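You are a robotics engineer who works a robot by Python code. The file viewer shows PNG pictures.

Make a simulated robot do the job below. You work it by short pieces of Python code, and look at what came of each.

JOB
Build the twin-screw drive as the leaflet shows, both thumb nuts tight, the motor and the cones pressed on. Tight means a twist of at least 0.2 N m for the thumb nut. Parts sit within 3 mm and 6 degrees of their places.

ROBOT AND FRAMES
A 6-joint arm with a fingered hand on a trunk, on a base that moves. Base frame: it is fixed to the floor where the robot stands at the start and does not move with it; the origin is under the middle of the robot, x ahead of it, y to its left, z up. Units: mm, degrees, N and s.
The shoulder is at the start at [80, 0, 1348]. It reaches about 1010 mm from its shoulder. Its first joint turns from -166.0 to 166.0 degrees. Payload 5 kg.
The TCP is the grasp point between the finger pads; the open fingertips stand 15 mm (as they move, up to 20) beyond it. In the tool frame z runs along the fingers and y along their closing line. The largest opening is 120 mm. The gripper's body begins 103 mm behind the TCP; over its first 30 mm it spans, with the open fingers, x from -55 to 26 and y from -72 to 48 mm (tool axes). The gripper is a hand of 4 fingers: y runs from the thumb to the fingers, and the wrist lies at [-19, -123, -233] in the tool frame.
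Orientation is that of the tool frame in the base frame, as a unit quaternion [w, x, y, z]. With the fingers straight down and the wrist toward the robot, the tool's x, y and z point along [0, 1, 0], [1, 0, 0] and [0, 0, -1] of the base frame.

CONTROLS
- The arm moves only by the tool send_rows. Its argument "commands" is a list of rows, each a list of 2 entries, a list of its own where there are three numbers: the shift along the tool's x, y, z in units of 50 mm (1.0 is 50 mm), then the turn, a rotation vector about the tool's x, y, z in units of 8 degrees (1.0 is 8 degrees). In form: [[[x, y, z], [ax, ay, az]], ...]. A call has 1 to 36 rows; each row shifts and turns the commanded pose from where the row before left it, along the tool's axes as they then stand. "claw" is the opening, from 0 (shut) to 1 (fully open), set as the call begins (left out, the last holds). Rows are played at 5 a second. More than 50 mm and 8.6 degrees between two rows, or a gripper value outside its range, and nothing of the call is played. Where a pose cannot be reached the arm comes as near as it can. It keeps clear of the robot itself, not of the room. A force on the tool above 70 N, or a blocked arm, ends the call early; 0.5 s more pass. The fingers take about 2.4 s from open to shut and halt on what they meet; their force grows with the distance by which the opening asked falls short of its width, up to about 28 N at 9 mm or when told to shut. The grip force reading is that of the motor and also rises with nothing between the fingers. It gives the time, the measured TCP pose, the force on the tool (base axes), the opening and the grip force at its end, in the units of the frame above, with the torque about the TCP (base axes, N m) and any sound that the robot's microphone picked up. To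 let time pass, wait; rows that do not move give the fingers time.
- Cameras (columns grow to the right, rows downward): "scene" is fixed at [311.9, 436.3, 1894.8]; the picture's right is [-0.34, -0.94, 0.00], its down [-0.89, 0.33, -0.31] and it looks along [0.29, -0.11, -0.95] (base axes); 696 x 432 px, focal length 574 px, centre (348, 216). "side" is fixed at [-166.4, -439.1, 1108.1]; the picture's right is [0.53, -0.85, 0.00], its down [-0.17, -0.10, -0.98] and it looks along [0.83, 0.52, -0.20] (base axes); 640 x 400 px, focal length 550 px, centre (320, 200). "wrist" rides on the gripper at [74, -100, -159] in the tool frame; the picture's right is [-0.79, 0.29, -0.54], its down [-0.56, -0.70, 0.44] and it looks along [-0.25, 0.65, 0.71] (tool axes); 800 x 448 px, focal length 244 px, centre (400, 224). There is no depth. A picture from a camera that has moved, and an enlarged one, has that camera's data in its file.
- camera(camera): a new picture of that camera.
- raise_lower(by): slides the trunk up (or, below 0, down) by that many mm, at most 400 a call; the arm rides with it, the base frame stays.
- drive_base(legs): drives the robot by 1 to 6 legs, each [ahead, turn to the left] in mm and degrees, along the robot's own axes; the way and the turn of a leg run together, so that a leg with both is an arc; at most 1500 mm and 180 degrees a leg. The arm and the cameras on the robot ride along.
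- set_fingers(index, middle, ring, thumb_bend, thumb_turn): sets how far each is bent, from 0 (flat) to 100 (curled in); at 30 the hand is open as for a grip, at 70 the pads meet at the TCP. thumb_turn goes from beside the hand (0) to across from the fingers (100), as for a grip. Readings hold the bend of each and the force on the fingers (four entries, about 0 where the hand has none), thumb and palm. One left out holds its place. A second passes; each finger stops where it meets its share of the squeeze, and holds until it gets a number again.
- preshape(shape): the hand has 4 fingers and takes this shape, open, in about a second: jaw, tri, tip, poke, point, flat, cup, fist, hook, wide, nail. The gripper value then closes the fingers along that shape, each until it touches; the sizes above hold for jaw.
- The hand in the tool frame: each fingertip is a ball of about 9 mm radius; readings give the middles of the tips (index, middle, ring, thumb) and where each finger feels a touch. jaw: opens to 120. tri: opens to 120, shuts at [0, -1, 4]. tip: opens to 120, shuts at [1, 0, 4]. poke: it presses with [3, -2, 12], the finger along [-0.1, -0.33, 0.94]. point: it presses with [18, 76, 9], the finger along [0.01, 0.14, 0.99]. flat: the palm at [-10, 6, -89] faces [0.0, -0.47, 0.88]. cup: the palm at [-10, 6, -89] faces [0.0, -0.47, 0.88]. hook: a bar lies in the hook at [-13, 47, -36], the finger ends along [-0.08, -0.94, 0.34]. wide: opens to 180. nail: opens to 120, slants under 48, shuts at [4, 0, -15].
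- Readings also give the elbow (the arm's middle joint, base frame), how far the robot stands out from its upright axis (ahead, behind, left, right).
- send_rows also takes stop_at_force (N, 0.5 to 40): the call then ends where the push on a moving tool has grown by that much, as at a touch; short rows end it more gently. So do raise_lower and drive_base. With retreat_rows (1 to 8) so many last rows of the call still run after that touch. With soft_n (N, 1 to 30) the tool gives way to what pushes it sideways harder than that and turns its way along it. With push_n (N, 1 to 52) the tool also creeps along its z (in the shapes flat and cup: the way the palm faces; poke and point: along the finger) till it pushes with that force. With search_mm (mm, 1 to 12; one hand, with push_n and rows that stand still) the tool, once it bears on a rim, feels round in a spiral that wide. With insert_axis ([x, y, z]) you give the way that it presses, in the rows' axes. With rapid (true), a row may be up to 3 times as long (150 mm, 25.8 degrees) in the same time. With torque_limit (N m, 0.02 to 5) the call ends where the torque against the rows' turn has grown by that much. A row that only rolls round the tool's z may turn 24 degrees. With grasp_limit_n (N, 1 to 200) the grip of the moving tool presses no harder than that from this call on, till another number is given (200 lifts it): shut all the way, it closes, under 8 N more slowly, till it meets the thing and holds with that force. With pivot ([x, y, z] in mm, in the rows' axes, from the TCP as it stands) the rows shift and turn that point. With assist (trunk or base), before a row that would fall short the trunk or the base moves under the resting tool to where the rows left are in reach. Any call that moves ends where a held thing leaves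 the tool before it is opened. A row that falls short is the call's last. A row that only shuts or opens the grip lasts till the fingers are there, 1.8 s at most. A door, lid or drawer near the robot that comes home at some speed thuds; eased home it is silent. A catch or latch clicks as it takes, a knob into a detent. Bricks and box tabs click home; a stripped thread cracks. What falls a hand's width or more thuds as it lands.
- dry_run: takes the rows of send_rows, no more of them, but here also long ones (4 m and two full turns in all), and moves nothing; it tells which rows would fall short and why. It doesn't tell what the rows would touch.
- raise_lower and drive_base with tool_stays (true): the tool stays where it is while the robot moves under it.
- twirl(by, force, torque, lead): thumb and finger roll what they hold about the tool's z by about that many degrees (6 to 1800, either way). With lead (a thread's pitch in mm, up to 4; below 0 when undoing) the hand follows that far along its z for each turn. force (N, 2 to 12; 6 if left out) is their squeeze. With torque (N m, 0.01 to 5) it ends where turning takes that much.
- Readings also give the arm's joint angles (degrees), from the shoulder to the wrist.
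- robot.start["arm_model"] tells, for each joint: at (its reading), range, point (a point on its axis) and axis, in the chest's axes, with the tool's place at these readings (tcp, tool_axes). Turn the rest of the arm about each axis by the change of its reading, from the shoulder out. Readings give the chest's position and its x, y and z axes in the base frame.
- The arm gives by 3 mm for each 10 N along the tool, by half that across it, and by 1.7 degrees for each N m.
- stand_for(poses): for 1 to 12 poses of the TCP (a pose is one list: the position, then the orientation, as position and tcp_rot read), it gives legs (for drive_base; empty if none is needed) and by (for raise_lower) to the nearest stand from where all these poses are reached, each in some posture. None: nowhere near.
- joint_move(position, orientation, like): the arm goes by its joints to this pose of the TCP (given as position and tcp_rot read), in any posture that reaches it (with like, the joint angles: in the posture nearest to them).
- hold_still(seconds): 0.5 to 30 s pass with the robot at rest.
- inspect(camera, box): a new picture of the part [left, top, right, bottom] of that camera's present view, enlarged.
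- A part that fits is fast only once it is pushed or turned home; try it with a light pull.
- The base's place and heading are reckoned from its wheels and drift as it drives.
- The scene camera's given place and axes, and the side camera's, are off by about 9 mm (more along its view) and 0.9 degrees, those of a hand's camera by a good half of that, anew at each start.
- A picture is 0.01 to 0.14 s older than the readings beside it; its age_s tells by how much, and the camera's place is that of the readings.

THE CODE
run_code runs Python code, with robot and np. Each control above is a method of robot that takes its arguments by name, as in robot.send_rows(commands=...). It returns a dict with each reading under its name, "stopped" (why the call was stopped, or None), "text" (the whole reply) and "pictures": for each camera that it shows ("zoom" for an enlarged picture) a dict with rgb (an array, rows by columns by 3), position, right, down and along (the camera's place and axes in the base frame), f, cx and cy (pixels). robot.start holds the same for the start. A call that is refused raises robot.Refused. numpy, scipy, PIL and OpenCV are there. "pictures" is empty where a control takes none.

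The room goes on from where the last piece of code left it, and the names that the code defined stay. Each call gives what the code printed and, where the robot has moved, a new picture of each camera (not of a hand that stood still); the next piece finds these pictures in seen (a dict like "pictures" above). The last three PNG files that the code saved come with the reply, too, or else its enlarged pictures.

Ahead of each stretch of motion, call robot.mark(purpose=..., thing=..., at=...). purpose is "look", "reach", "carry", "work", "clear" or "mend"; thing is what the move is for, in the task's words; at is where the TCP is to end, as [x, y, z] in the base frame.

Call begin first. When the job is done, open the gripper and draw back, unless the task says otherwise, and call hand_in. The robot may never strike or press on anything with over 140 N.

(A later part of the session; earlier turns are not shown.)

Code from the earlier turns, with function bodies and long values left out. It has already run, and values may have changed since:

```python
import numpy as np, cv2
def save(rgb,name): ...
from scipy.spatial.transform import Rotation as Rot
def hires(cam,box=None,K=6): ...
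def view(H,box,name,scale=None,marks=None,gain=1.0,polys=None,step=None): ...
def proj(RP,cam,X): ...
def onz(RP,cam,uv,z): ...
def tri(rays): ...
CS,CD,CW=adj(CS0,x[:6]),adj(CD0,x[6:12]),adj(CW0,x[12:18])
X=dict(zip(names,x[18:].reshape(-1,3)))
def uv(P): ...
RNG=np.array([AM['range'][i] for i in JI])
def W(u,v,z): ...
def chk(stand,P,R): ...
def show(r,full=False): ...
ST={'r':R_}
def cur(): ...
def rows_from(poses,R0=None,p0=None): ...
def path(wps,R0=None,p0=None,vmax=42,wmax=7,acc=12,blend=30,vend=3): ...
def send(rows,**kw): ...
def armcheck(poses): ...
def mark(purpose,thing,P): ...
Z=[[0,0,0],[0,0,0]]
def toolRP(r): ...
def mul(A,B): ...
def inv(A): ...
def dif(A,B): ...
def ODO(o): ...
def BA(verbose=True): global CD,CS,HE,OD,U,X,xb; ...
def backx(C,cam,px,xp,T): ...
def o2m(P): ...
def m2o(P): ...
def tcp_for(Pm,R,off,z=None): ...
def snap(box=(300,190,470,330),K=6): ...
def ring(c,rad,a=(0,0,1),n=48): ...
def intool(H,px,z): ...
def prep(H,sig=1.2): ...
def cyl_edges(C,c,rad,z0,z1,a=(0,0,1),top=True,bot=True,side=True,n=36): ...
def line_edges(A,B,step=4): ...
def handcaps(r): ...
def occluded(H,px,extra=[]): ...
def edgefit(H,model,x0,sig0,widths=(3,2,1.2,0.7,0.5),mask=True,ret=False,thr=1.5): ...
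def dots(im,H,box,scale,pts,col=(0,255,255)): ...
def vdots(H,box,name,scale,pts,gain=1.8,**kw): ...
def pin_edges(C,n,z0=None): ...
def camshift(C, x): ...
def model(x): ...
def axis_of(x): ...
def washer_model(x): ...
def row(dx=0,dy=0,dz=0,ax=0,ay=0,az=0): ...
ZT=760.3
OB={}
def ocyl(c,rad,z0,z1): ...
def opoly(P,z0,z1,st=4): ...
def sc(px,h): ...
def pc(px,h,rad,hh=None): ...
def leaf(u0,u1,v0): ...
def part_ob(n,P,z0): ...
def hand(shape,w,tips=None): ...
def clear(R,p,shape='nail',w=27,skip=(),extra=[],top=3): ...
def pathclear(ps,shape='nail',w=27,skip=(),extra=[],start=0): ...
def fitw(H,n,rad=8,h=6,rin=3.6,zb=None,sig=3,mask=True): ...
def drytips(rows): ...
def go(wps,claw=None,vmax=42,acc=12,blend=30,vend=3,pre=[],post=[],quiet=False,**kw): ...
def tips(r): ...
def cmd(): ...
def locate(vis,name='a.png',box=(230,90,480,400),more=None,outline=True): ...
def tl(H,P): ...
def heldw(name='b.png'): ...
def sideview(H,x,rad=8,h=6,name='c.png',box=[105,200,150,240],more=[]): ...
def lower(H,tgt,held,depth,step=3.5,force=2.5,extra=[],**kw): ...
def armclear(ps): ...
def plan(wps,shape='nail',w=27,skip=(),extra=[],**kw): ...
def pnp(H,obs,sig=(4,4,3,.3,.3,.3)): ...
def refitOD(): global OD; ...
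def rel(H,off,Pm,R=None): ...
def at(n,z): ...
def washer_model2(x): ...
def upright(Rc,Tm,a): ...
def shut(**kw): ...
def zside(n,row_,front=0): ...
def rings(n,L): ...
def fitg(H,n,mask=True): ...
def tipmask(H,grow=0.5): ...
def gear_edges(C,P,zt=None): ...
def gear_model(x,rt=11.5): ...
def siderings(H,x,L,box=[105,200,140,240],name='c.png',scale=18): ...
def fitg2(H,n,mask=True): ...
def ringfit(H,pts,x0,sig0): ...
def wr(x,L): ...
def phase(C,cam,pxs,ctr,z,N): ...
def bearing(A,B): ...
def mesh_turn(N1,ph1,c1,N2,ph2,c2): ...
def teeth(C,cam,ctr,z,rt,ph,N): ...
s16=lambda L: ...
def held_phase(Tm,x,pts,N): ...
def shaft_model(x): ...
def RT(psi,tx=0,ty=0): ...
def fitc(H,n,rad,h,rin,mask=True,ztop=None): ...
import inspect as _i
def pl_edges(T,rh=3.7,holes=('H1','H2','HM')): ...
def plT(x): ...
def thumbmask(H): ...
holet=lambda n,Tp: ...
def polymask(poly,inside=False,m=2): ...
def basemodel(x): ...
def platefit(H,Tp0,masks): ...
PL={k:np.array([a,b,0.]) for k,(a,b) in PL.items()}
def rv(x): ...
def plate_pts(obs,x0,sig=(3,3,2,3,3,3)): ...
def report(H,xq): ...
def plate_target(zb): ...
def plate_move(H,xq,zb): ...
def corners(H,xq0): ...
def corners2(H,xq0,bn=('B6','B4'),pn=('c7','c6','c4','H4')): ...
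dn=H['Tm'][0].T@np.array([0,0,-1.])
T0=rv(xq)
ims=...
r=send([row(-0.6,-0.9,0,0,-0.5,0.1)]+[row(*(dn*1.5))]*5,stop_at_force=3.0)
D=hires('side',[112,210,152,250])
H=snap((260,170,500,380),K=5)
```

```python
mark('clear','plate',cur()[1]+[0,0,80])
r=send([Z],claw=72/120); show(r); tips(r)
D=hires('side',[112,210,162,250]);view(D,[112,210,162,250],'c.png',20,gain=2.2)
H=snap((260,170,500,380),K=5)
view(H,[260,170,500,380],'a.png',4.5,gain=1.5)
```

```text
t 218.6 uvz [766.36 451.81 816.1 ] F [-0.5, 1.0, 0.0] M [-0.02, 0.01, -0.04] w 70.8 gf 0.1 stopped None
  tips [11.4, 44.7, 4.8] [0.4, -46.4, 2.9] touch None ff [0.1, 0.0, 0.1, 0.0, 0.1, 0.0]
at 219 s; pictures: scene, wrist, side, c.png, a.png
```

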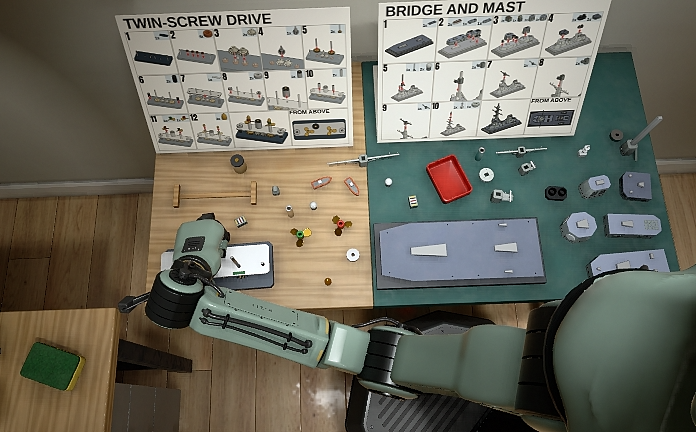

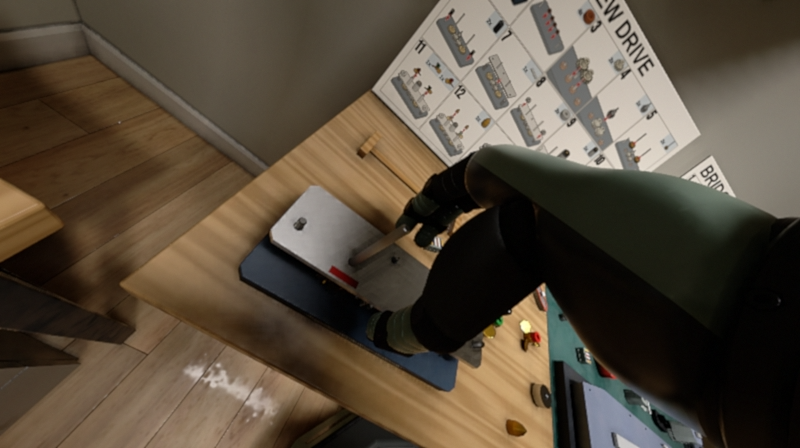

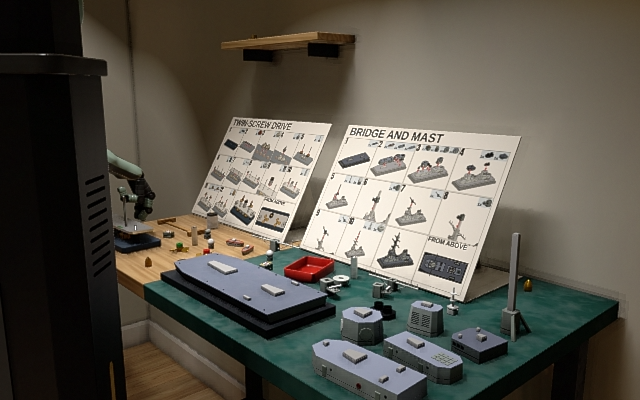

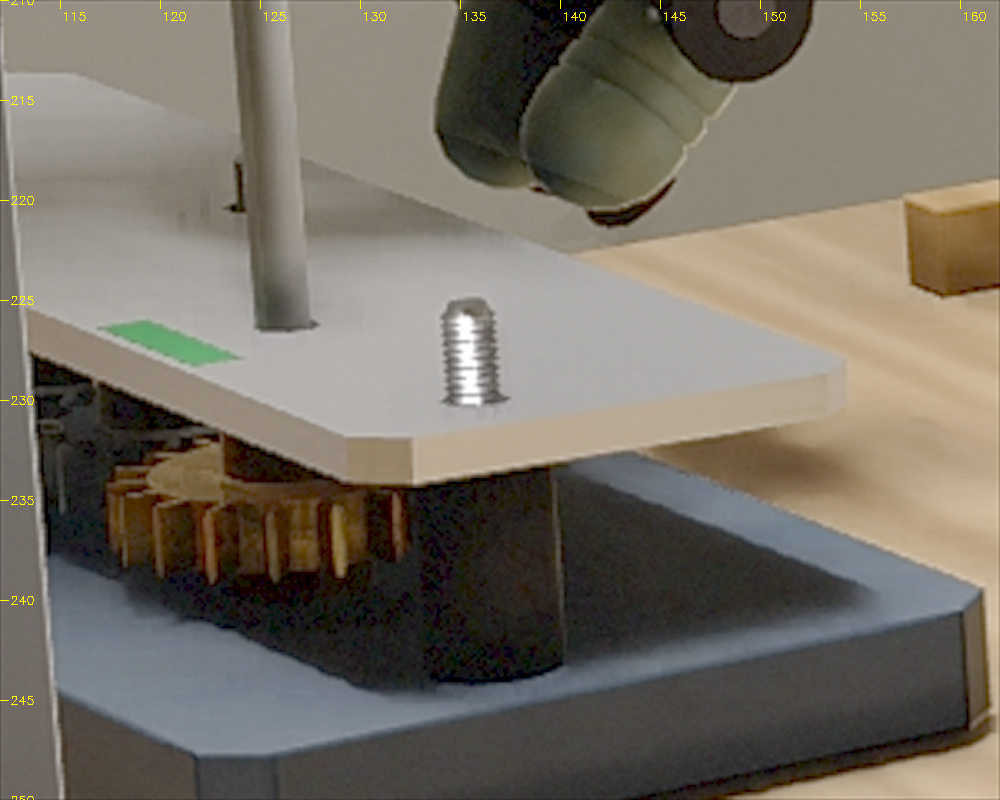

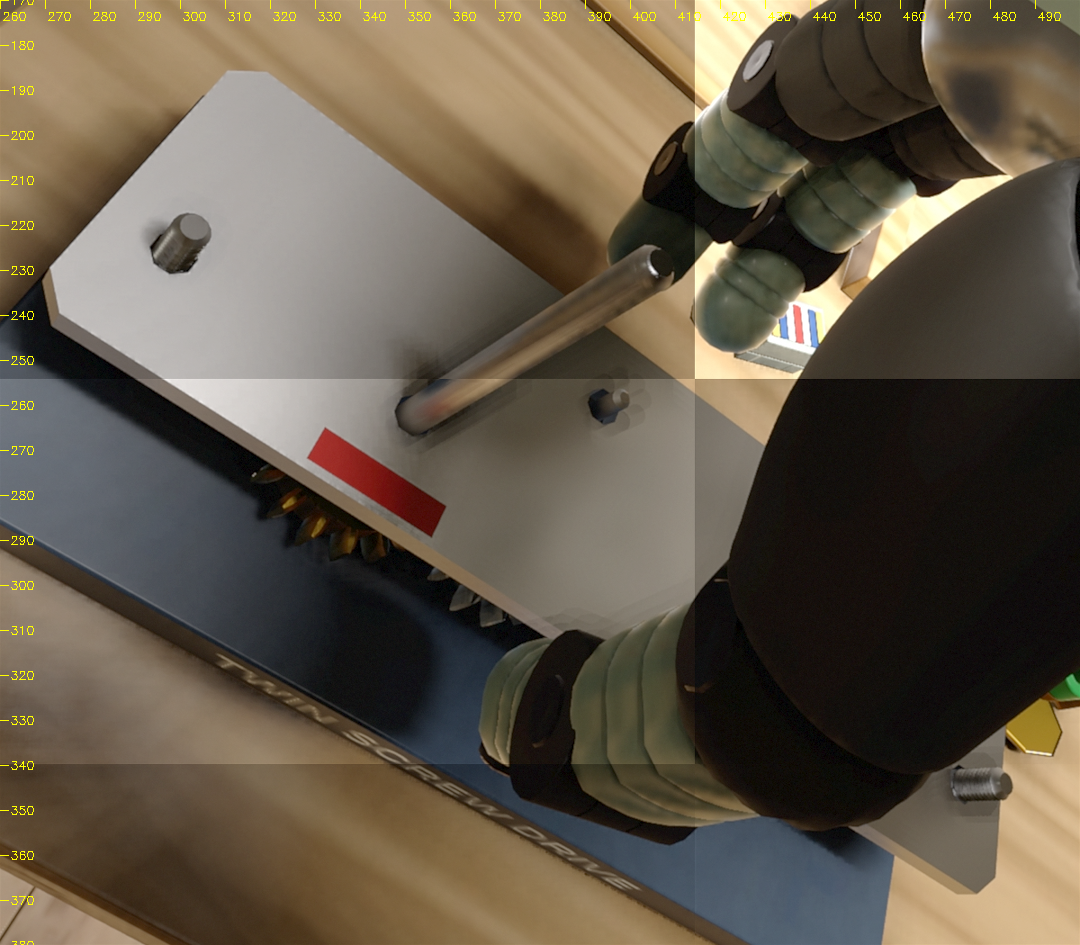

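```python
Tt=plate_target(801.5); P=[Tt[1]+Tt[0]@PL[n] for n in PL]
D=hires('side',[112,210,162,250]);a=view(D,[112,210,162,250],None,14,gain=2.0,marks=proj(CD,'side',np.array(P)))
u=proj(CD,'side',X['nutA']); print(u); b=[int(u[0])-14,int(u[1])-10,int(u[0])+14,int(u[1])+14]
D=hires('side',b); b1=view(D,b,None,23.34,gain=1.5)
save(np.hstack([a,b1[:560]]),'a.png')
Hn=snap((520,370,570,420),K=6); view(Hn,[520,370,570,420],'b.png',14,gain=1.5)
S=hires('scene',[225,60,355,145]); view(S,[225,60,355,145],'c.png',9)
```

```text
[183.47 260.36]
at 219 s; pictures: a.png, b.png, c.png
```

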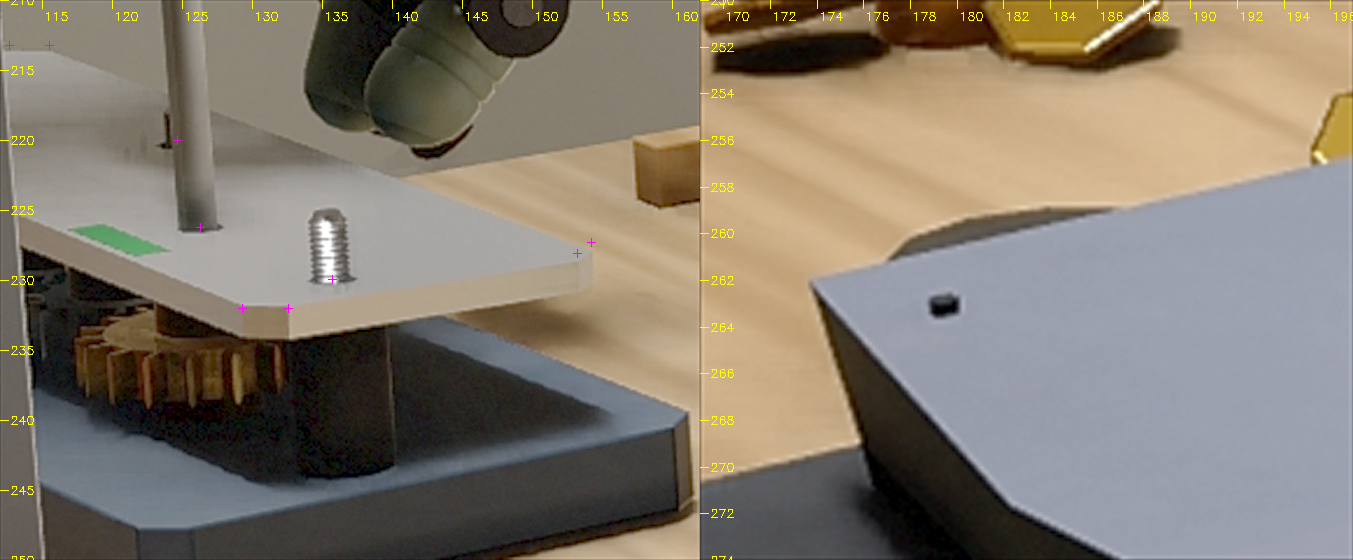

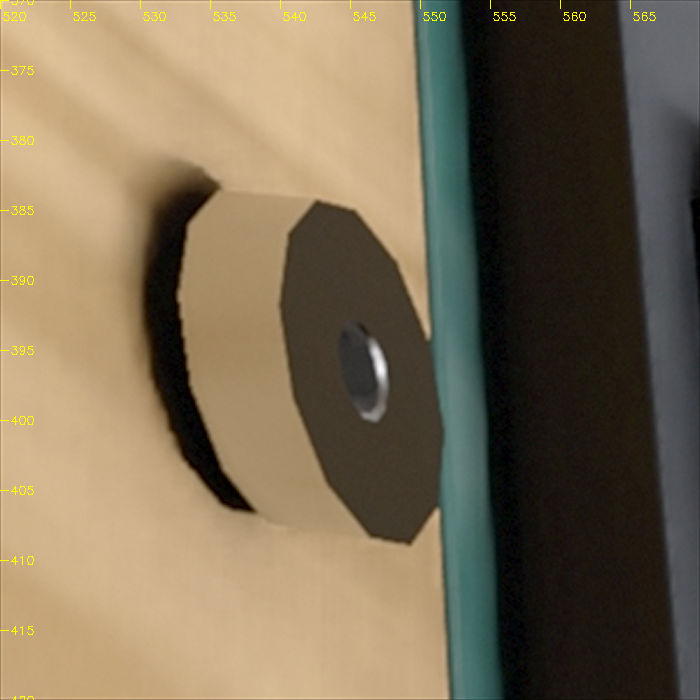

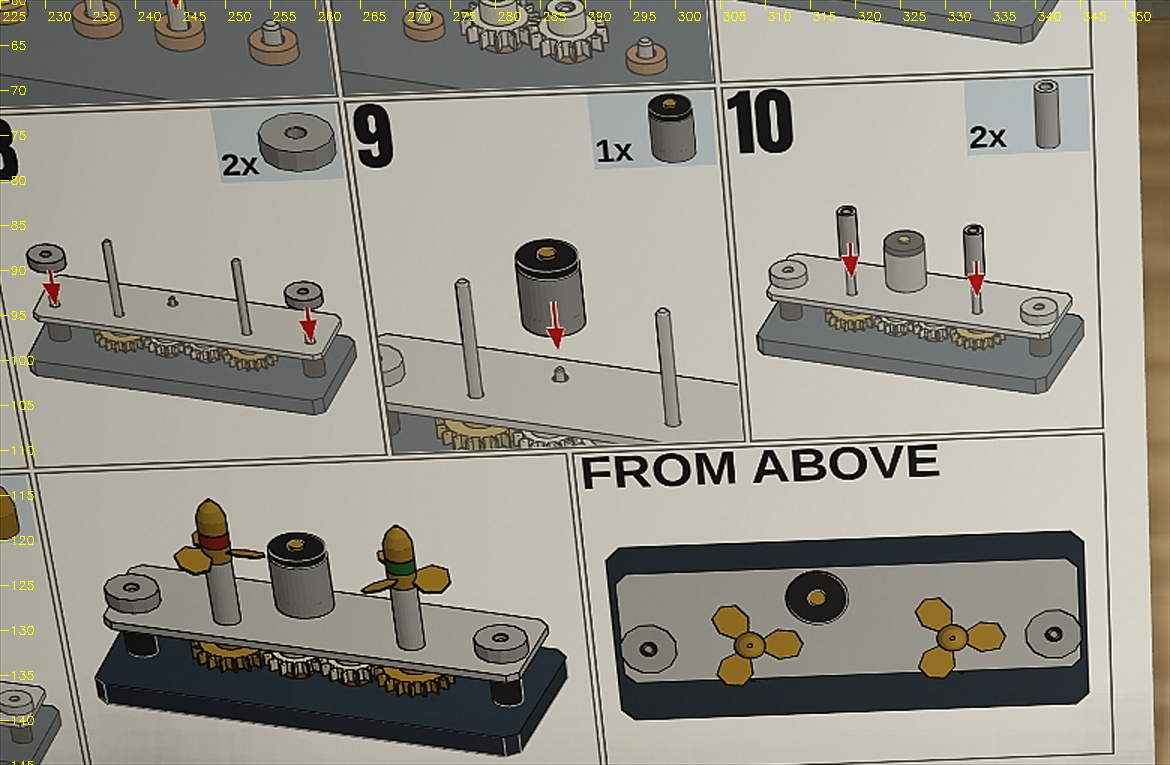

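```python
ZP=806.5
Tt=plate_target(801.5)
OB['plate2']=np.array([Tt[1]+Tt[0]@np.array([a,b,0]) for a in np.arange(-104,105,4) for b in np.arange(-29,30,3.625)])
OB['batten']=np.array([W(u,v,773) for u in (866,872,684,690) for v in np.arange(580,626,4)])
R0,p0=cmd()
for psi in (-20,-10,0,10,20,30):
    R1=RT(psi,-3.5); pg=tcp_for(X['nutA'],R1,[3.5,-2,-18])+[0,0,1]
    pp=tcp_for(at('postR',ZP+14),R1,[3.5,-2,-18])+[0,0,1]
    print(psi,clear(R1,pg,'nail',36,skip=('nutA',),top=3),clear(R1,pp,'nail',36,skip=('postR',),top=3),armcheck([(R1,pg)])['margin'],armcheck([(R1,pp)])['margin'])
for psi in (30,40,45,50,55,60,65,70):
    R1=RT(psi,-3.5); pp=tcp_for(at('postL',ZP+14),R1,[3.5,-2,-18])+[0,0,1]
    print(psi,clear(R1,pp,'nail',32,skip=('postL','plate2'),top=2),armcheck([(R1,pp)]))
```

```text
Traceback (most recent call last):
  File "code124", line 9, in <module>
    print(psi,clear(R1,pg,'nail',36,skip=('nutA',),top=3),clear(R1,pp,'nail',36,skip=('postR',),top=3),armcheck([(R1,pg)])['margin'],armcheck([(R1,pp)])['margin'])
                                                                                                       ~~~~~~~~^^^^^^^^^^^
  File "code14", line 43, in armcheck
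    q,e,pts=ik(Rc.T@R,Rc.T@(p-c),q); mm=min(mm,np.minimum(q-RNG[:,0],RNG[:,1]-q).min()); ez=min(ez,(Rc@pts[2]+c)[2]); em=max(em,e)
            ~~^^^^^^^^^^^^^^^^^^^^^
  File "code11", line 15, in ik
    Rc,pc,pts,axs=fk(q); e=np.r_[p-pc,200*Rot.from_matrix(R@Rc.T).as_rotvec()]
                  ~~^^^
  File "code11", line 10, in fk
    pts.append(R@c+p); axs.append(R@a); Ri=rv(a,t); p=p+R@(c-Ri@c); R=R@Ri
                                           ~~^^^^^
TypeError: rv() takes 1 positional argument but 2 were given
at 219 s; pictures: scene, wrist, side
```

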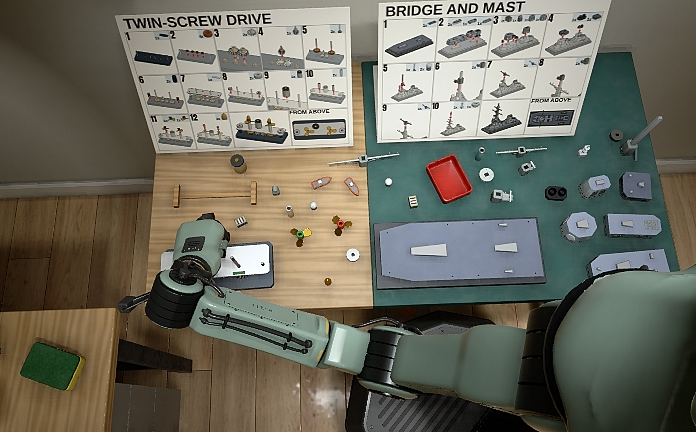

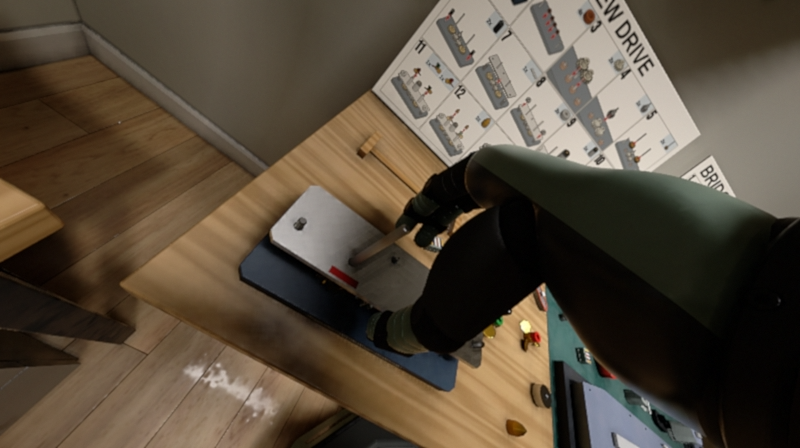

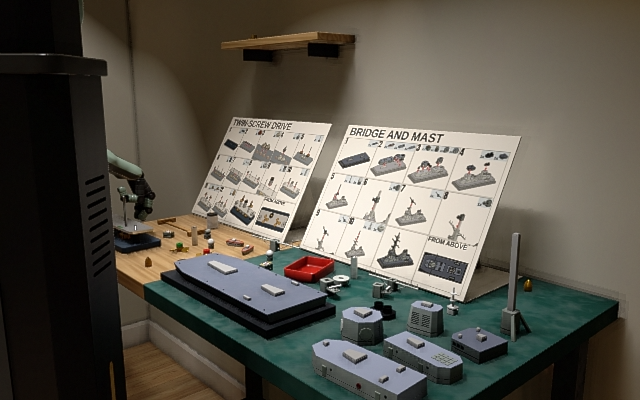

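```python
def rv(a,t=None):
    if t is None: return Rot.from_rotvec(np.radians(a[3:6])).as_matrix(),np.array(a[:3])
    a=np.array(a,float); return Rot.from_rotvec(a/np.linalg.norm(a)*np.radians(t)).as_matrix()
print(armcheck([cur()]), ST['r']['joint angles'])
for psi in (-20,-10,0,10,20,30):
    R1=RT(psi,-3.5); pg=tcp_for(X['nutA'],R1,[3.5,-2,-18])+[0,0,1]
    pp=tcp_for(at('postR',ZP+14),R1,[3.5,-2,-18])+[0,0,1]
    print(psi,clear(R1,pg,'nail',36,skip=('nutA',),top=3),clear(R1,pp,'nail',36,skip=('postR',),top=3),armcheck([(R1,pg)])['margin'],armcheck([(R1,pp)])['margin'])
for psi in (30,40,45,50,55,60,65,70):
    R1=RT(psi,-3.5); pp=tcp_for(at('postL',ZP+14),R1,[3.5,-2,-18])+[0,0,1]
    print(psi,clear(R1,pp,'nail',32,skip=('postL','plate2'),top=2),armcheck([(R1,pp)]))
```

```text
{'margin': np.float64(-984.9), 'elbow_z': 966, 'err': np.float64(126.0), 'q': array([1149., -561.,  -25.,   16.,  340.,  691.])} [-26.1, 16.7, 0.0, 93.9, -34.9, -98.4, 60.4]
-20 [(-9.8, 'deck', 9), (13.4, 'red', 4), (16.0, 'coneA', 1)] [(3.1, 'plate2', 0), (14.9, 'spB', 0), (25.3, 'shB', 0)] -1117.3 -1087.1
-10 [(-8.4, 'deck', 11), (7.7, 'red', 4), (24.0, 'coneA', 1)] [(3.7, 'plate2', 3), (15.1, 'spB', 0), (28.4, 'shB', 0)] -1117.3 -942.5
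0 [(-3.6, 'deck', 11), (4.0, 'red', 4), (32.4, 'coneA', 1)] [(3.6, 'plate2', 3), (14.9, 'spB', 0), (30.6, 'base', 0)] -1117.3 -1007.9
10 [(-2.6, 'deck', 9), (2.6, 'red', 4), (40.9, 'coneA', 1)] [(3.6, 'plate2', 3), (15.0, 'spB', 0), (30.6, 'base', 0)] -1117.3 -1051.4
20 [(-2.3, 'deck', 9), (2.3, 'red', 3), (47.5, 'coneA', 0)] [(3.3, 'plate2', 0), (15.0, 'spB', 0), (28.7, 'shB', 3)] -1117.3 -1071.7
30 [(-1.0, 'deck', 9), (2.9, 'red', 4), (49.9, 'green', 4)] [(2.4, 'plate2', 0), (14.9, 'spB', 0), (25.5, 'shB', 3)] -1117.3 -1079.4
30 [(-1.3, 'shA', 10), (13.5, 'spA', 0)] {'margin': np.float64(-983.3), 'elbow_z': 967, 'err': np.float64(114.6), 'q': array([1147., -552.,  -25.,  344., 1025.,  153.])}
40 [(4.8, 'shA', 10), (13.6, 'spA', 0)] {'margin': np.float64(-970.8), 'elbow_z': 965, 'err': np.float64(114.4), 'q': array([1135., -583.,  -25.,  497., 1067., -131.])}
45 [(8.0, 'shA', 10), (13.6, 'spA', 0)] {'margin': np.float64(-963.5), 'elbow_z': 965, 'err': np.float64(119.4), 'q': array([1128., -595.,  -25.,  570., 1078., -258.])}
50 [(11.3, 'shA', 10), (13.5, 'spA', 0)] {'margin': np.float64(-972.0), 'elbow_z': 964, 'err': np.float64(124.2), 'q': array([1123., -605.,  -25.,  642., 1087., -376.])}
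55 [(10.5, 'shA', 2), (13.5, 'spA', 0)] {'margin': np.float64(-978.6), 'elbow_z': 964, 'err': np.float64(128.1), 'q': array([1120., -613.,    5.,  713., 1094., -486.])}
60 [(6.4, 'shA', 2), (13.5, 'spA', 0)] {'margin': np.float64(-983.4), 'elbow_z': 964, 'err': np.float64(131.7), 'q': array([1118., -619.,   47.,  781., 1098., -588.])}
65 [(2.3, 'shA', 2), (13.6, 'spA', 0)] {'margin': np.float64(-986.1), 'elbow_z': 964, 'err': np.float64(135.1), 'q': array([1116., -624.,   84.,  847., 1101., -685.])}
70 [(-1.7, 'shA', 2), (13.6, 'spA', 0)] {'margin': np.float64(-986.6), 'elbow_z': 964, 'err': np.float64(138.3), 'q': array([1115., -627.,  117.,  909., 1102., -774.])}
at 219 s; pictures: none, as the robot has not moved
```

```python
def rv(a,t=None):
    if t is None: return Rot.from_rotvec(np.radians(a[3:6])).as_matrix(),np.array(a[:3])
    a=np.array(a,float); return Rot.from_rotvec(a/np.linalg.norm(a)*t).as_matrix()
print(armcheck([cur()]), ST['r']['joint angles'])
q=np.array([uv(p) for p in OB['deck']]); print(q.min(0),q.max(0)); 
for z in np.unique(q[:,2].round(0)): 
    k=q[np.abs(q[:,2]-z)<0.6]; print(z,k[:,0].max(),k[:,1].min(),k[:,1].max())
for psi in (20,30,40,50,60,70,80,90):
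  for ty in (0,-5,-10):
    R1=RT(psi,-3.5,ty); pg=tcp_for(X['nutA'],R1,[3.5,-2,-18])+[0,0,1]
    print(psi,ty,clear(R1,pg,'nail',36,skip=('nutA',),top=3),armcheck([(R1,pg)])['margin'])
for psi in (40,50,60):
    R1=RT(psi,-3.5); pp=tcp_for(at('postL',ZP+14),R1,[3.5,-2,-18])+[0,0,1]; print(armcheck([(R1,pp)]))
S=hires('scene',[315,205,405,300]); view(S,[315,205,405,300],'c.png',10)
```

```text
{'margin': np.float64(16.7), 'elbow_z': 969, 'err': np.float64(0.0), 'q': array([-26.,  16.,  94., -35., -98.,  61.])} [-26.1, 16.7, 0.0, 93.9, -34.9, -98.4, 60.4]
[123.2  391.11 760.3 ] [453.51 527.52 800.3 ]
760.0 453.5076965651151 391.10813612750405 527.5167953728582
765.0 453.5076965651151 391.10813612750405 527.5167953728582
770.0 453.5076965651151 391.10813612750405 527.5167953728582
775.0 453.5076965651151 391.10813612750405 527.5167953728582
780.0 453.5076965651151 391.10813612750405 527.5167953728582
785.0 453.5076965651151 391.10813612750405 527.5167953728582
790.0 453.5076965651151 391.10813612750405 527.5167953728582
795.0 453.5076965651151 391.10813612750405 527.5167953728582
800.0 453.5076965651151 391.10813612750405 527.5167953728582
20 0 [(-2.3, 'deck', 9), (2.3, 'red', 3), (47.5, 'coneA', 0)] 21.9
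20 -5 [(1.5, 'deck', 9), (2.2, 'red', 3), (47.7, 'coneA', 0)] 22.4
20 -10 [(2.1, 'red', 3), (5.4, 'deck', 9), (47.9, 'coneA', 0)] 23.3
30 0 [(-1.0, 'deck', 9), (2.9, 'red', 4), (49.9, 'green', 4)] 21.7
30 -5 [(2.5, 'deck', 9), (2.9, 'red', 4), (49.3, 'green', 4)] 21.7
30 -10 [(2.9, 'red', 4), (6.3, 'deck', 9), (48.4, 'green', 4)] 22.2
40 0 [(-0.9, 'deck', 1), (5.2, 'red', 4), (44.6, 'green', 4)] 22.1
40 -5 [(0.3, 'deck', 1), (5.5, 'red', 4), (44.1, 'green', 4)] 21.7
40 -10 [(0.6, 'deck', 1), (5.7, 'red', 4), (43.4, 'green', 4)] 21.7
50 0 [(-6.9, 'deck', 1), (9.7, 'red', 4), (40.6, 'green', 4)] 23.2
50 -5 [(-5.7, 'deck', 1), (10.2, 'red', 4), (40.3, 'green', 4)] 22.3
50 -10 [(-5.5, 'deck', 1), (10.6, 'red', 4), (39.8, 'green', 4)] 21.8
60 0 [(-10.7, 'deck', 1), (15.8, 'red', 4), (38.5, 'green', 4)] 24.8
60 -5 [(-10.6, 'deck', 1), (16.4, 'red', 4), (38.3, 'green', 4)] 23.4
60 -10 [(-10.2, 'deck', 1), (16.9, 'red', 4), (38.1, 'green', 4)] 22.5
70 0 [(-9.6, 'deck', 1), (15.1, 'red', 11), (38.4, 'green', 4)] 26.8
70 -5 [(-10.0, 'deck', 1), (18.8, 'red', 11), (38.4, 'green', 4)] 25.1
70 -10 [(-10.2, 'deck', 1), (22.4, 'red', 11), (38.5, 'green', 4)] 23.8
80 0 [(-8.9, 'deck', 0), (16.8, 'red', 11), (40.3, 'green', 4)] 29.3
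80 -5 [(-8.9, 'deck', 0), (20.7, 'red', 11), (39.9, 'coneA', 4)] 27.3
80 -10 [(-9.0, 'deck', 1), (24.6, 'red', 11), (39.2, 'coneA', 4)] 25.6
90 0 [(-9.2, 'deck', 0), (20.2, 'red', 11), (33.3, 'coneA', 4)] 23.5
90 -5 [(-10.8, 'deck', 1), (23.7, 'red', 11), (32.5, 'coneA', 4)] 27.8
90 -10 [(-10.4, 'deck', 1), (27.2, 'red', 11), (31.8, 'coneA', 4)] 27.8
{'margin': np.float64(42.6), 'elbow_z': 966, 'err': np.float64(0.0), 'q': array([-25.,  15.,  92., -21., -72.,  32.])}
{'margin': np.float64(45.8), 'elbow_z': 964, 'err': np.float64(0.0), 'q': array([-22.,  14.,  93., -13., -69.,  20.])}
{'margin': np.float64(47.7), 'elbow_z': 963, 'err': np.float64(0.0), 'q': array([-19.,  14.,  94.,  -5., -67.,   7.])}
at 219 s; pictures: c.png
```

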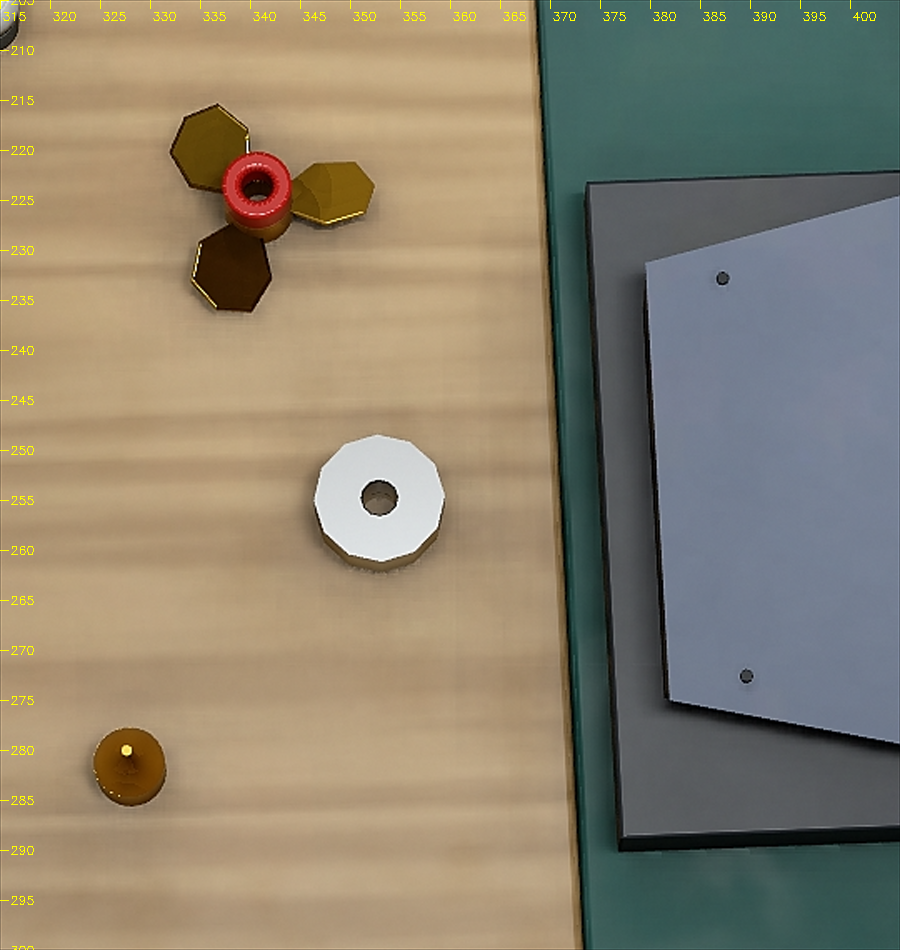

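```python
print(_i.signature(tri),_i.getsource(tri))
for px in [(379.5,231.2),(381.9,275.0),(405,224.5),(405,279.3)]: print(uv(onz(CS,'scene',px,793)))
print(uv(onz(CD,'side',(173.8,262.1),793)))
for z in (772,775,778):
    print(z,[uv(onz(CS,'scene',px,z)) for px in [(373.6,223.3),(376.9,288.8)]])
D=hires('side',[135,245,235,325]); view(D,[135,245,235,325],'c.png',11,gain=1.6)
```

```text
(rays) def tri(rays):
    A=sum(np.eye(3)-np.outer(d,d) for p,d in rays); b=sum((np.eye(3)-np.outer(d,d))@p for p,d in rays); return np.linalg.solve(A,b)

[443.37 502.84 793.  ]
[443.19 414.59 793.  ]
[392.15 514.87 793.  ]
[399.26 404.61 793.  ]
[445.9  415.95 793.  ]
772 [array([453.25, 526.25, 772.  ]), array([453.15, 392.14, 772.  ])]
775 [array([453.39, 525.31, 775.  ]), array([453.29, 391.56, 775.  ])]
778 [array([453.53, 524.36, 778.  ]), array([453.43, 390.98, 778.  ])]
at 219 s; pictures: c.png
```

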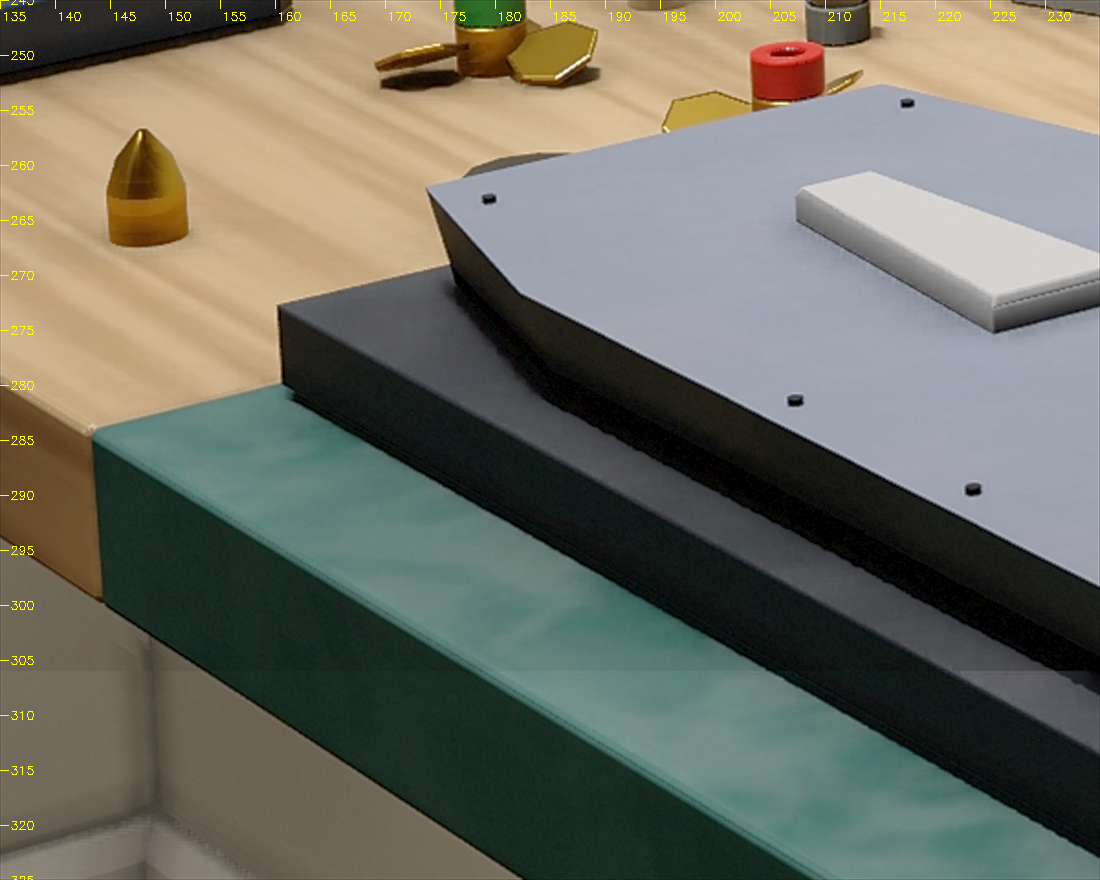

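```python
old=OB['deck']; q=np.array([uv(p) for p in old])
pts=[W(u,v,777.5) for u in np.arange(453.5,400,-3) for v in np.arange(391,527,3)]+[W(453.5,v,z) for v in np.arange(391,527,3) for z in (762,767,772)]
for u in np.arange(443.5,398,-3):
    e=(443.5-u)*0.235
    pts+=[W(u,v,794.0) for v in np.arange(414.6-e,503+e+1,2.5)]
pts+=[W(428.4,498.2,796),W(428.3,418.3,796)]
OB['deck']=np.vstack([old[q[:,0]<400],np.array(pts)])
def prop_ob(P,angs):
    out=[ocyl(P,7,ZT,ZT+18.5)]
    for a in angs:
        c=uv(P)[:2]+15*np.array([np.cos(np.radians(a)),np.sin(np.radians(a))]); out.append(ocyl(W(c[0],c[1],ZT),8.5,ZT,ZT+10))
    return np.vstack(out)
for px in [(348.3,224.2),(336,219.8),(338.1,231.8)]:
    d=(uv(onz(CS,'scene',px,765.5))-uv(X['red']))[:2]; print(d,np.degrees(np.arctan2(d[1],d[0])))
```

```text
[-15.27   2.04] 172.40824130124673
[ 9.51 12.36] 52.43362371647919
[  5.93 -13.36] -66.0527079961594
at 219 s; pictures: none, as the robot has not moved
```

```python
OB['red']=prop_ob(X['red'],(173,53,-67))
for psi in (-25,-20,-15,-10,-5,0,10,20,30,35,40):
    R1=RT(psi,-3.5); pg=tcp_for(X['nutA'],R1,[3.5,-2,-18])+[0,0,1]
    print(psi,clear(R1,pg,'nail',36,skip=('nutA',),top=3),armcheck([(R1,pg)])['margin'])
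```

```text
-25 [(-1.0, 'deck', 11), (12.4, 'coneA', 1), (20.3, 'red', 4)] 18.0
-20 [(0.0, 'deck', 11), (16.0, 'coneA', 1), (17.1, 'red', 4)] 21.9
-15 [(1.3, 'deck', 11), (14.4, 'red', 4), (19.9, 'coneA', 1)] 25.9
-10 [(3.0, 'deck', 11), (12.1, 'red', 4), (24.0, 'coneA', 1)] 25.9
-5 [(5.0, 'deck', 11), (10.5, 'red', 4), (28.2, 'coneA', 1)] 24.9
0 [(7.4, 'deck', 11), (9.3, 'red', 4), (32.4, 'coneA', 1)] 24.0
10 [(7.6, 'red', 4), (8.9, 'deck', 9), (40.9, 'coneA', 1)] 22.7
20 [(4.3, 'red', 4), (9.2, 'deck', 9), (47.5, 'coneA', 0)] 21.9
30 [(3.7, 'red', 4), (7.0, 'deck', 1), (49.9, 'green', 4)] 21.7
35 [(3.4, 'deck', 1), (4.1, 'red', 4), (47.1, 'green', 4)] 21.8
40 [(-0.0, 'deck', 1), (5.3, 'red', 4), (44.6, 'green', 4)] 22.1
at 219 s; pictures: none, as the robot has not moved
```

```python
R0,p0=cmd(); R1=RT(3,-2.5); pg=tcp_for(X['nutA'],R1,[3.5,-2,-18])+[0,0,1]
pa=np.array([pg[0],pg[1],822.])
wps=[(R0,p0+[0,0,88],12),(R1,m2o(W(600,455,900)),50),(R1,pa)]
_hand=hand
def hand(shape,w,tips=None):
    if shape!='tri': return _hand(shape,w)
    c=_hand('tip',w); h=w/2+9.5
    c=c[:3]+[(a+[s,0,0],b+[s,0,0],r_) for s in (10,-12) for a,b,r_ in c[3:6]]+c[9:]
    return c
ps=plan(wps,'tri',72,skip=('plate2',)); print(clear(R1,pa,'tri',120))
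```

```text
plan 14 {'margin': np.float64(5.5), 'elbow_z': 940, 'err': np.float64(0.0), 'q': array([ -5., -21., 133., -29., -85.,  44.])} 
  [(10.0, 'shB', 9, [767.0, 452.0, 827.0]), (23.0, 'g1', 0, [767.0, 452.0, 827.0]), (25.1, 'pinion', 3, [767.0, 452.0, 827.0]), (26.2, 'shA', 2, [767.0, 452.0, 827.0])] 
  arm (149.9, 'shB', [767.0, 452.0, 827.0])
[(33.0, 'red', 3), (42.6, 'deck', 0), (55.7, 'coneA', 0)]
at 219 s; pictures: scene, wrist, side
```

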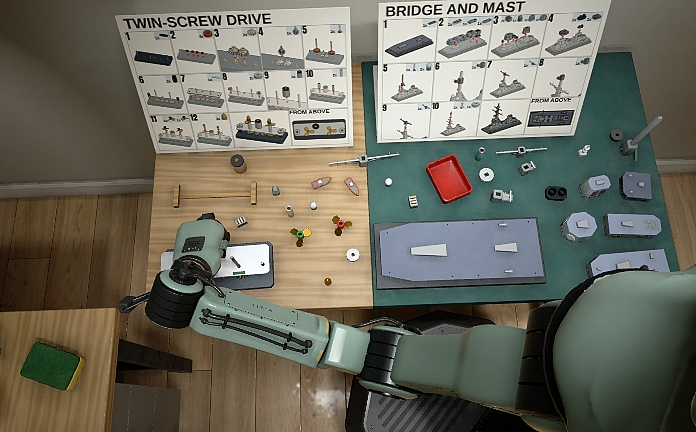

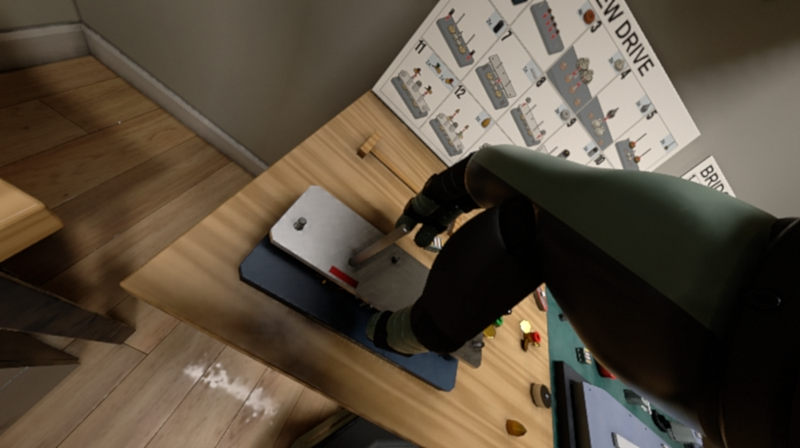

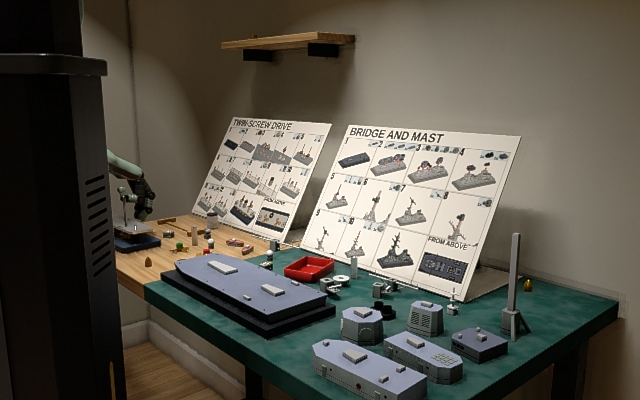

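```python
mark('reach','thumb nut',pg)
r=go(wps)
r=robot.preshape(shape='nail'); ST['r']=r; show(r); print(r['fingertips'])
r=go([(R1,pg+[0,0,24])],claw=36/120,acc=4,vend=2.5); tips(r)
H=snap((340,220,450,330))
view(H,[340,220,450,330],'a.png',8,gain=1.3,marks=[proj(H['C'],'wrist',X['nutA'])])
```

```text
t 221.3 uvz [518.27 462.02 842.6 ] F [0.7, -0.3, 0.2] M [0.01, -0.02, -0.02] w 70.7 gf 0.1 stopped None
  rows 14 err [ 4.09 28.37 20.6 ] [-0.08  0.14  0.17] {'margin': np.float64(5.5), 'elbow_z': 940, 'err': np.float64(0.0), 'q': array([ -5., -21., 133., -29., -85.,  44.])}
t 222.2 uvz [518.56 461.93 842.6 ] F [0.8, -0.3, 0.5] M [0.02, 0.04, -0.01] w 111.2 gf 0.1 stopped None
[[1.7, 64.6, 4.4], [-12.2, -3.6, -53.2], [-34.2, -7.5, -65.5], [-0.4, -69.1, 2.2]]
t 223.2 uvz [517.57 460.78 841.6 ] F [0.2, -0.3, -0.2] M [-0.03, 0.0, -0.01] w 71.8 gf 0.0 stopped None
  rows 9 err [ 2.69 28.07 60.15] [-0.17  0.07  0.17] {'margin': np.float64(13.3), 'elbow_z': 948, 'err': np.float64(0.0), 'q': array([ -5., -22., 127., -29., -78.,  48.])}
  tips [0.2, 44.1, 2.9] [0.6, -43.5, 1.1] touch None ff [0.0, 0.0, 0.0, 0.0, 0.1, 0.0]
at 223 s; pictures: scene, wrist, side, a.png
```

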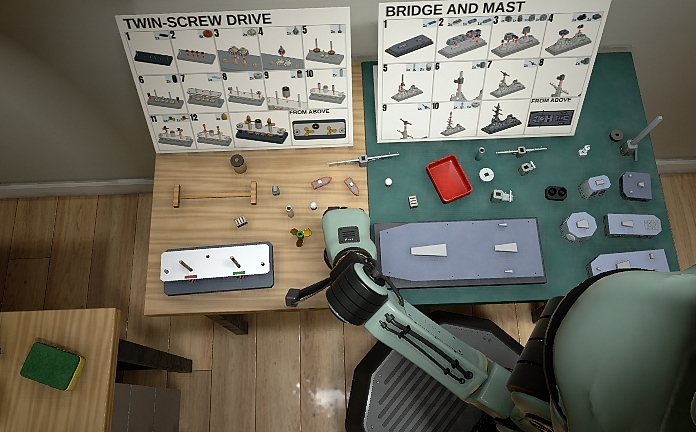

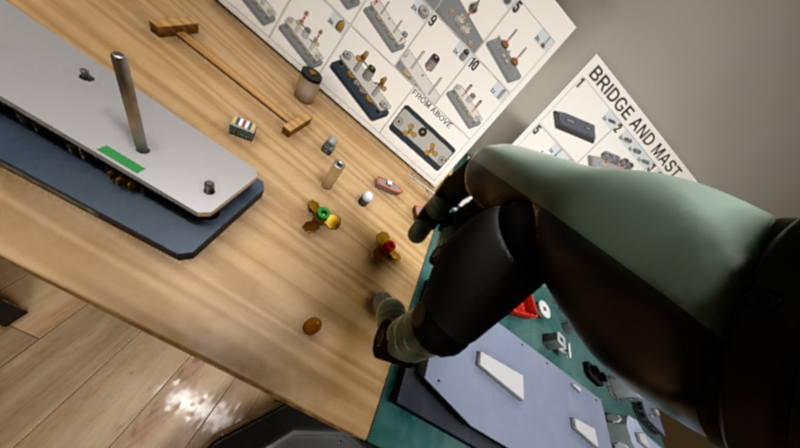

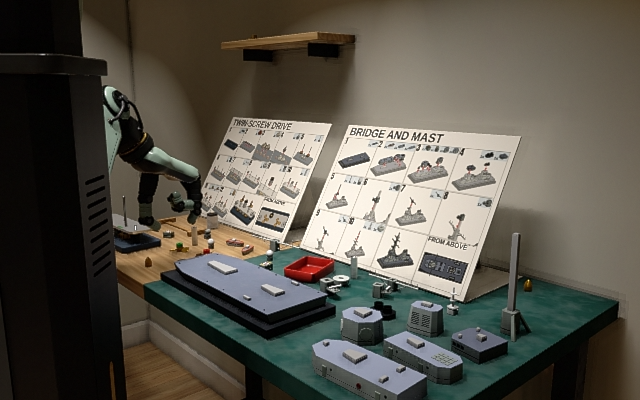

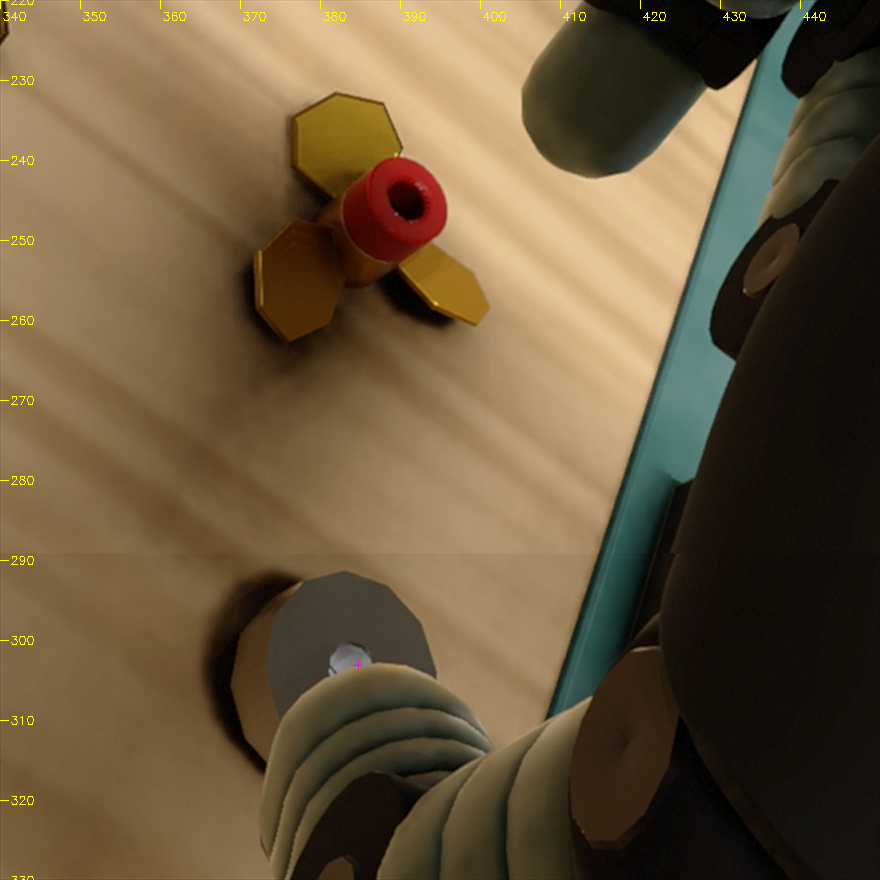

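```python
print(r['text']); print(RNG)
Rc,pc=cur(); print(uv(pc), uv(cmd()[1]))
rows=rows_from([(R1,pg+[0,0,24]),(R1,pg)],*cmd())
print(robot.dry_run(commands=rows)['text'])
print(robot.stand_for(poses=[list(pg)+list(np.roll(Rot.from_matrix(R1).as_quat(),1))])['text'])
```

```text
time: 223.2
position: [594.4, 356.2, 841.6]
tcp_rot: [0.018, 0.789, 0.614, 0.012]
ft_force: [0.2, -0.3, -0.2]
moment: [-0.03, 0.0, -0.01]
grip_width: 71.8
finger_force: 0.0
shape: nail
bend: [47.0, 93.0, 95.0, 46.0, 99.0]
finger forces: [0.0, 0.0, 0.0, 0.0, 0.1, 0.0]
fingertips: [[0.2, 44.1, 2.9], [-11.4, -3.7, -55.6], [-34.2, -7.5, -65.5], [0.6, -43.5, 1.1]]
joint angles: [-9.3, -16.5, 0.0, 134.0, -30.9, -91.4, 45.3]
elbow: [213.6, 168.7, 948.0]
out of reach, approached as far as the arm can: row 2 (row 2: the arm would meet the robot's body; short by 7.0 mm and 0.0 degrees)
joints allow a turn about the tool's z of: [30.0, 0.0]
trunk travel left (down, up): [-628.0, 212.0]
robot x, y, heading: [201.9, 181.2, 30.1]
stands out: [485.0, 296.0, 338.0, 338.0]
chest position: [207.4, 177.5, 1348.7]
chest axes: [[0.8659, 0.5002, 0.0], [-0.5002, 0.8659, 0.0], [0.0, 0.0, 1.0]]
[[-164.  164.]
 [ -66.  124.]
 [   2.  147.]
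 [-164.  164.]
 [-115.  115.]
 [-172.  172.]]
[517.57 460.78 841.6 ] [518.79 462.43 851.37]
would fall short: row 1, 2 (row 1: the arm would meet the robot's body; short by 75.0 mm and 0.0 degrees; the last pose is in reach with the trunk moved by -150.0 mm; with assist the robot looks for a place from which the rows are in reach)
fingertips at the last pose, as now bent (base frame): [[621.0, 323.0, 765.0], [583.0, 318.0, 803.0], [574.0, 297.0, 814.0], [563.0, 336.0, 764.0]]
legs: [[-75.0, 0.0]]
by: 0.0
at 224 s; pictures: scene, wrist, side
```

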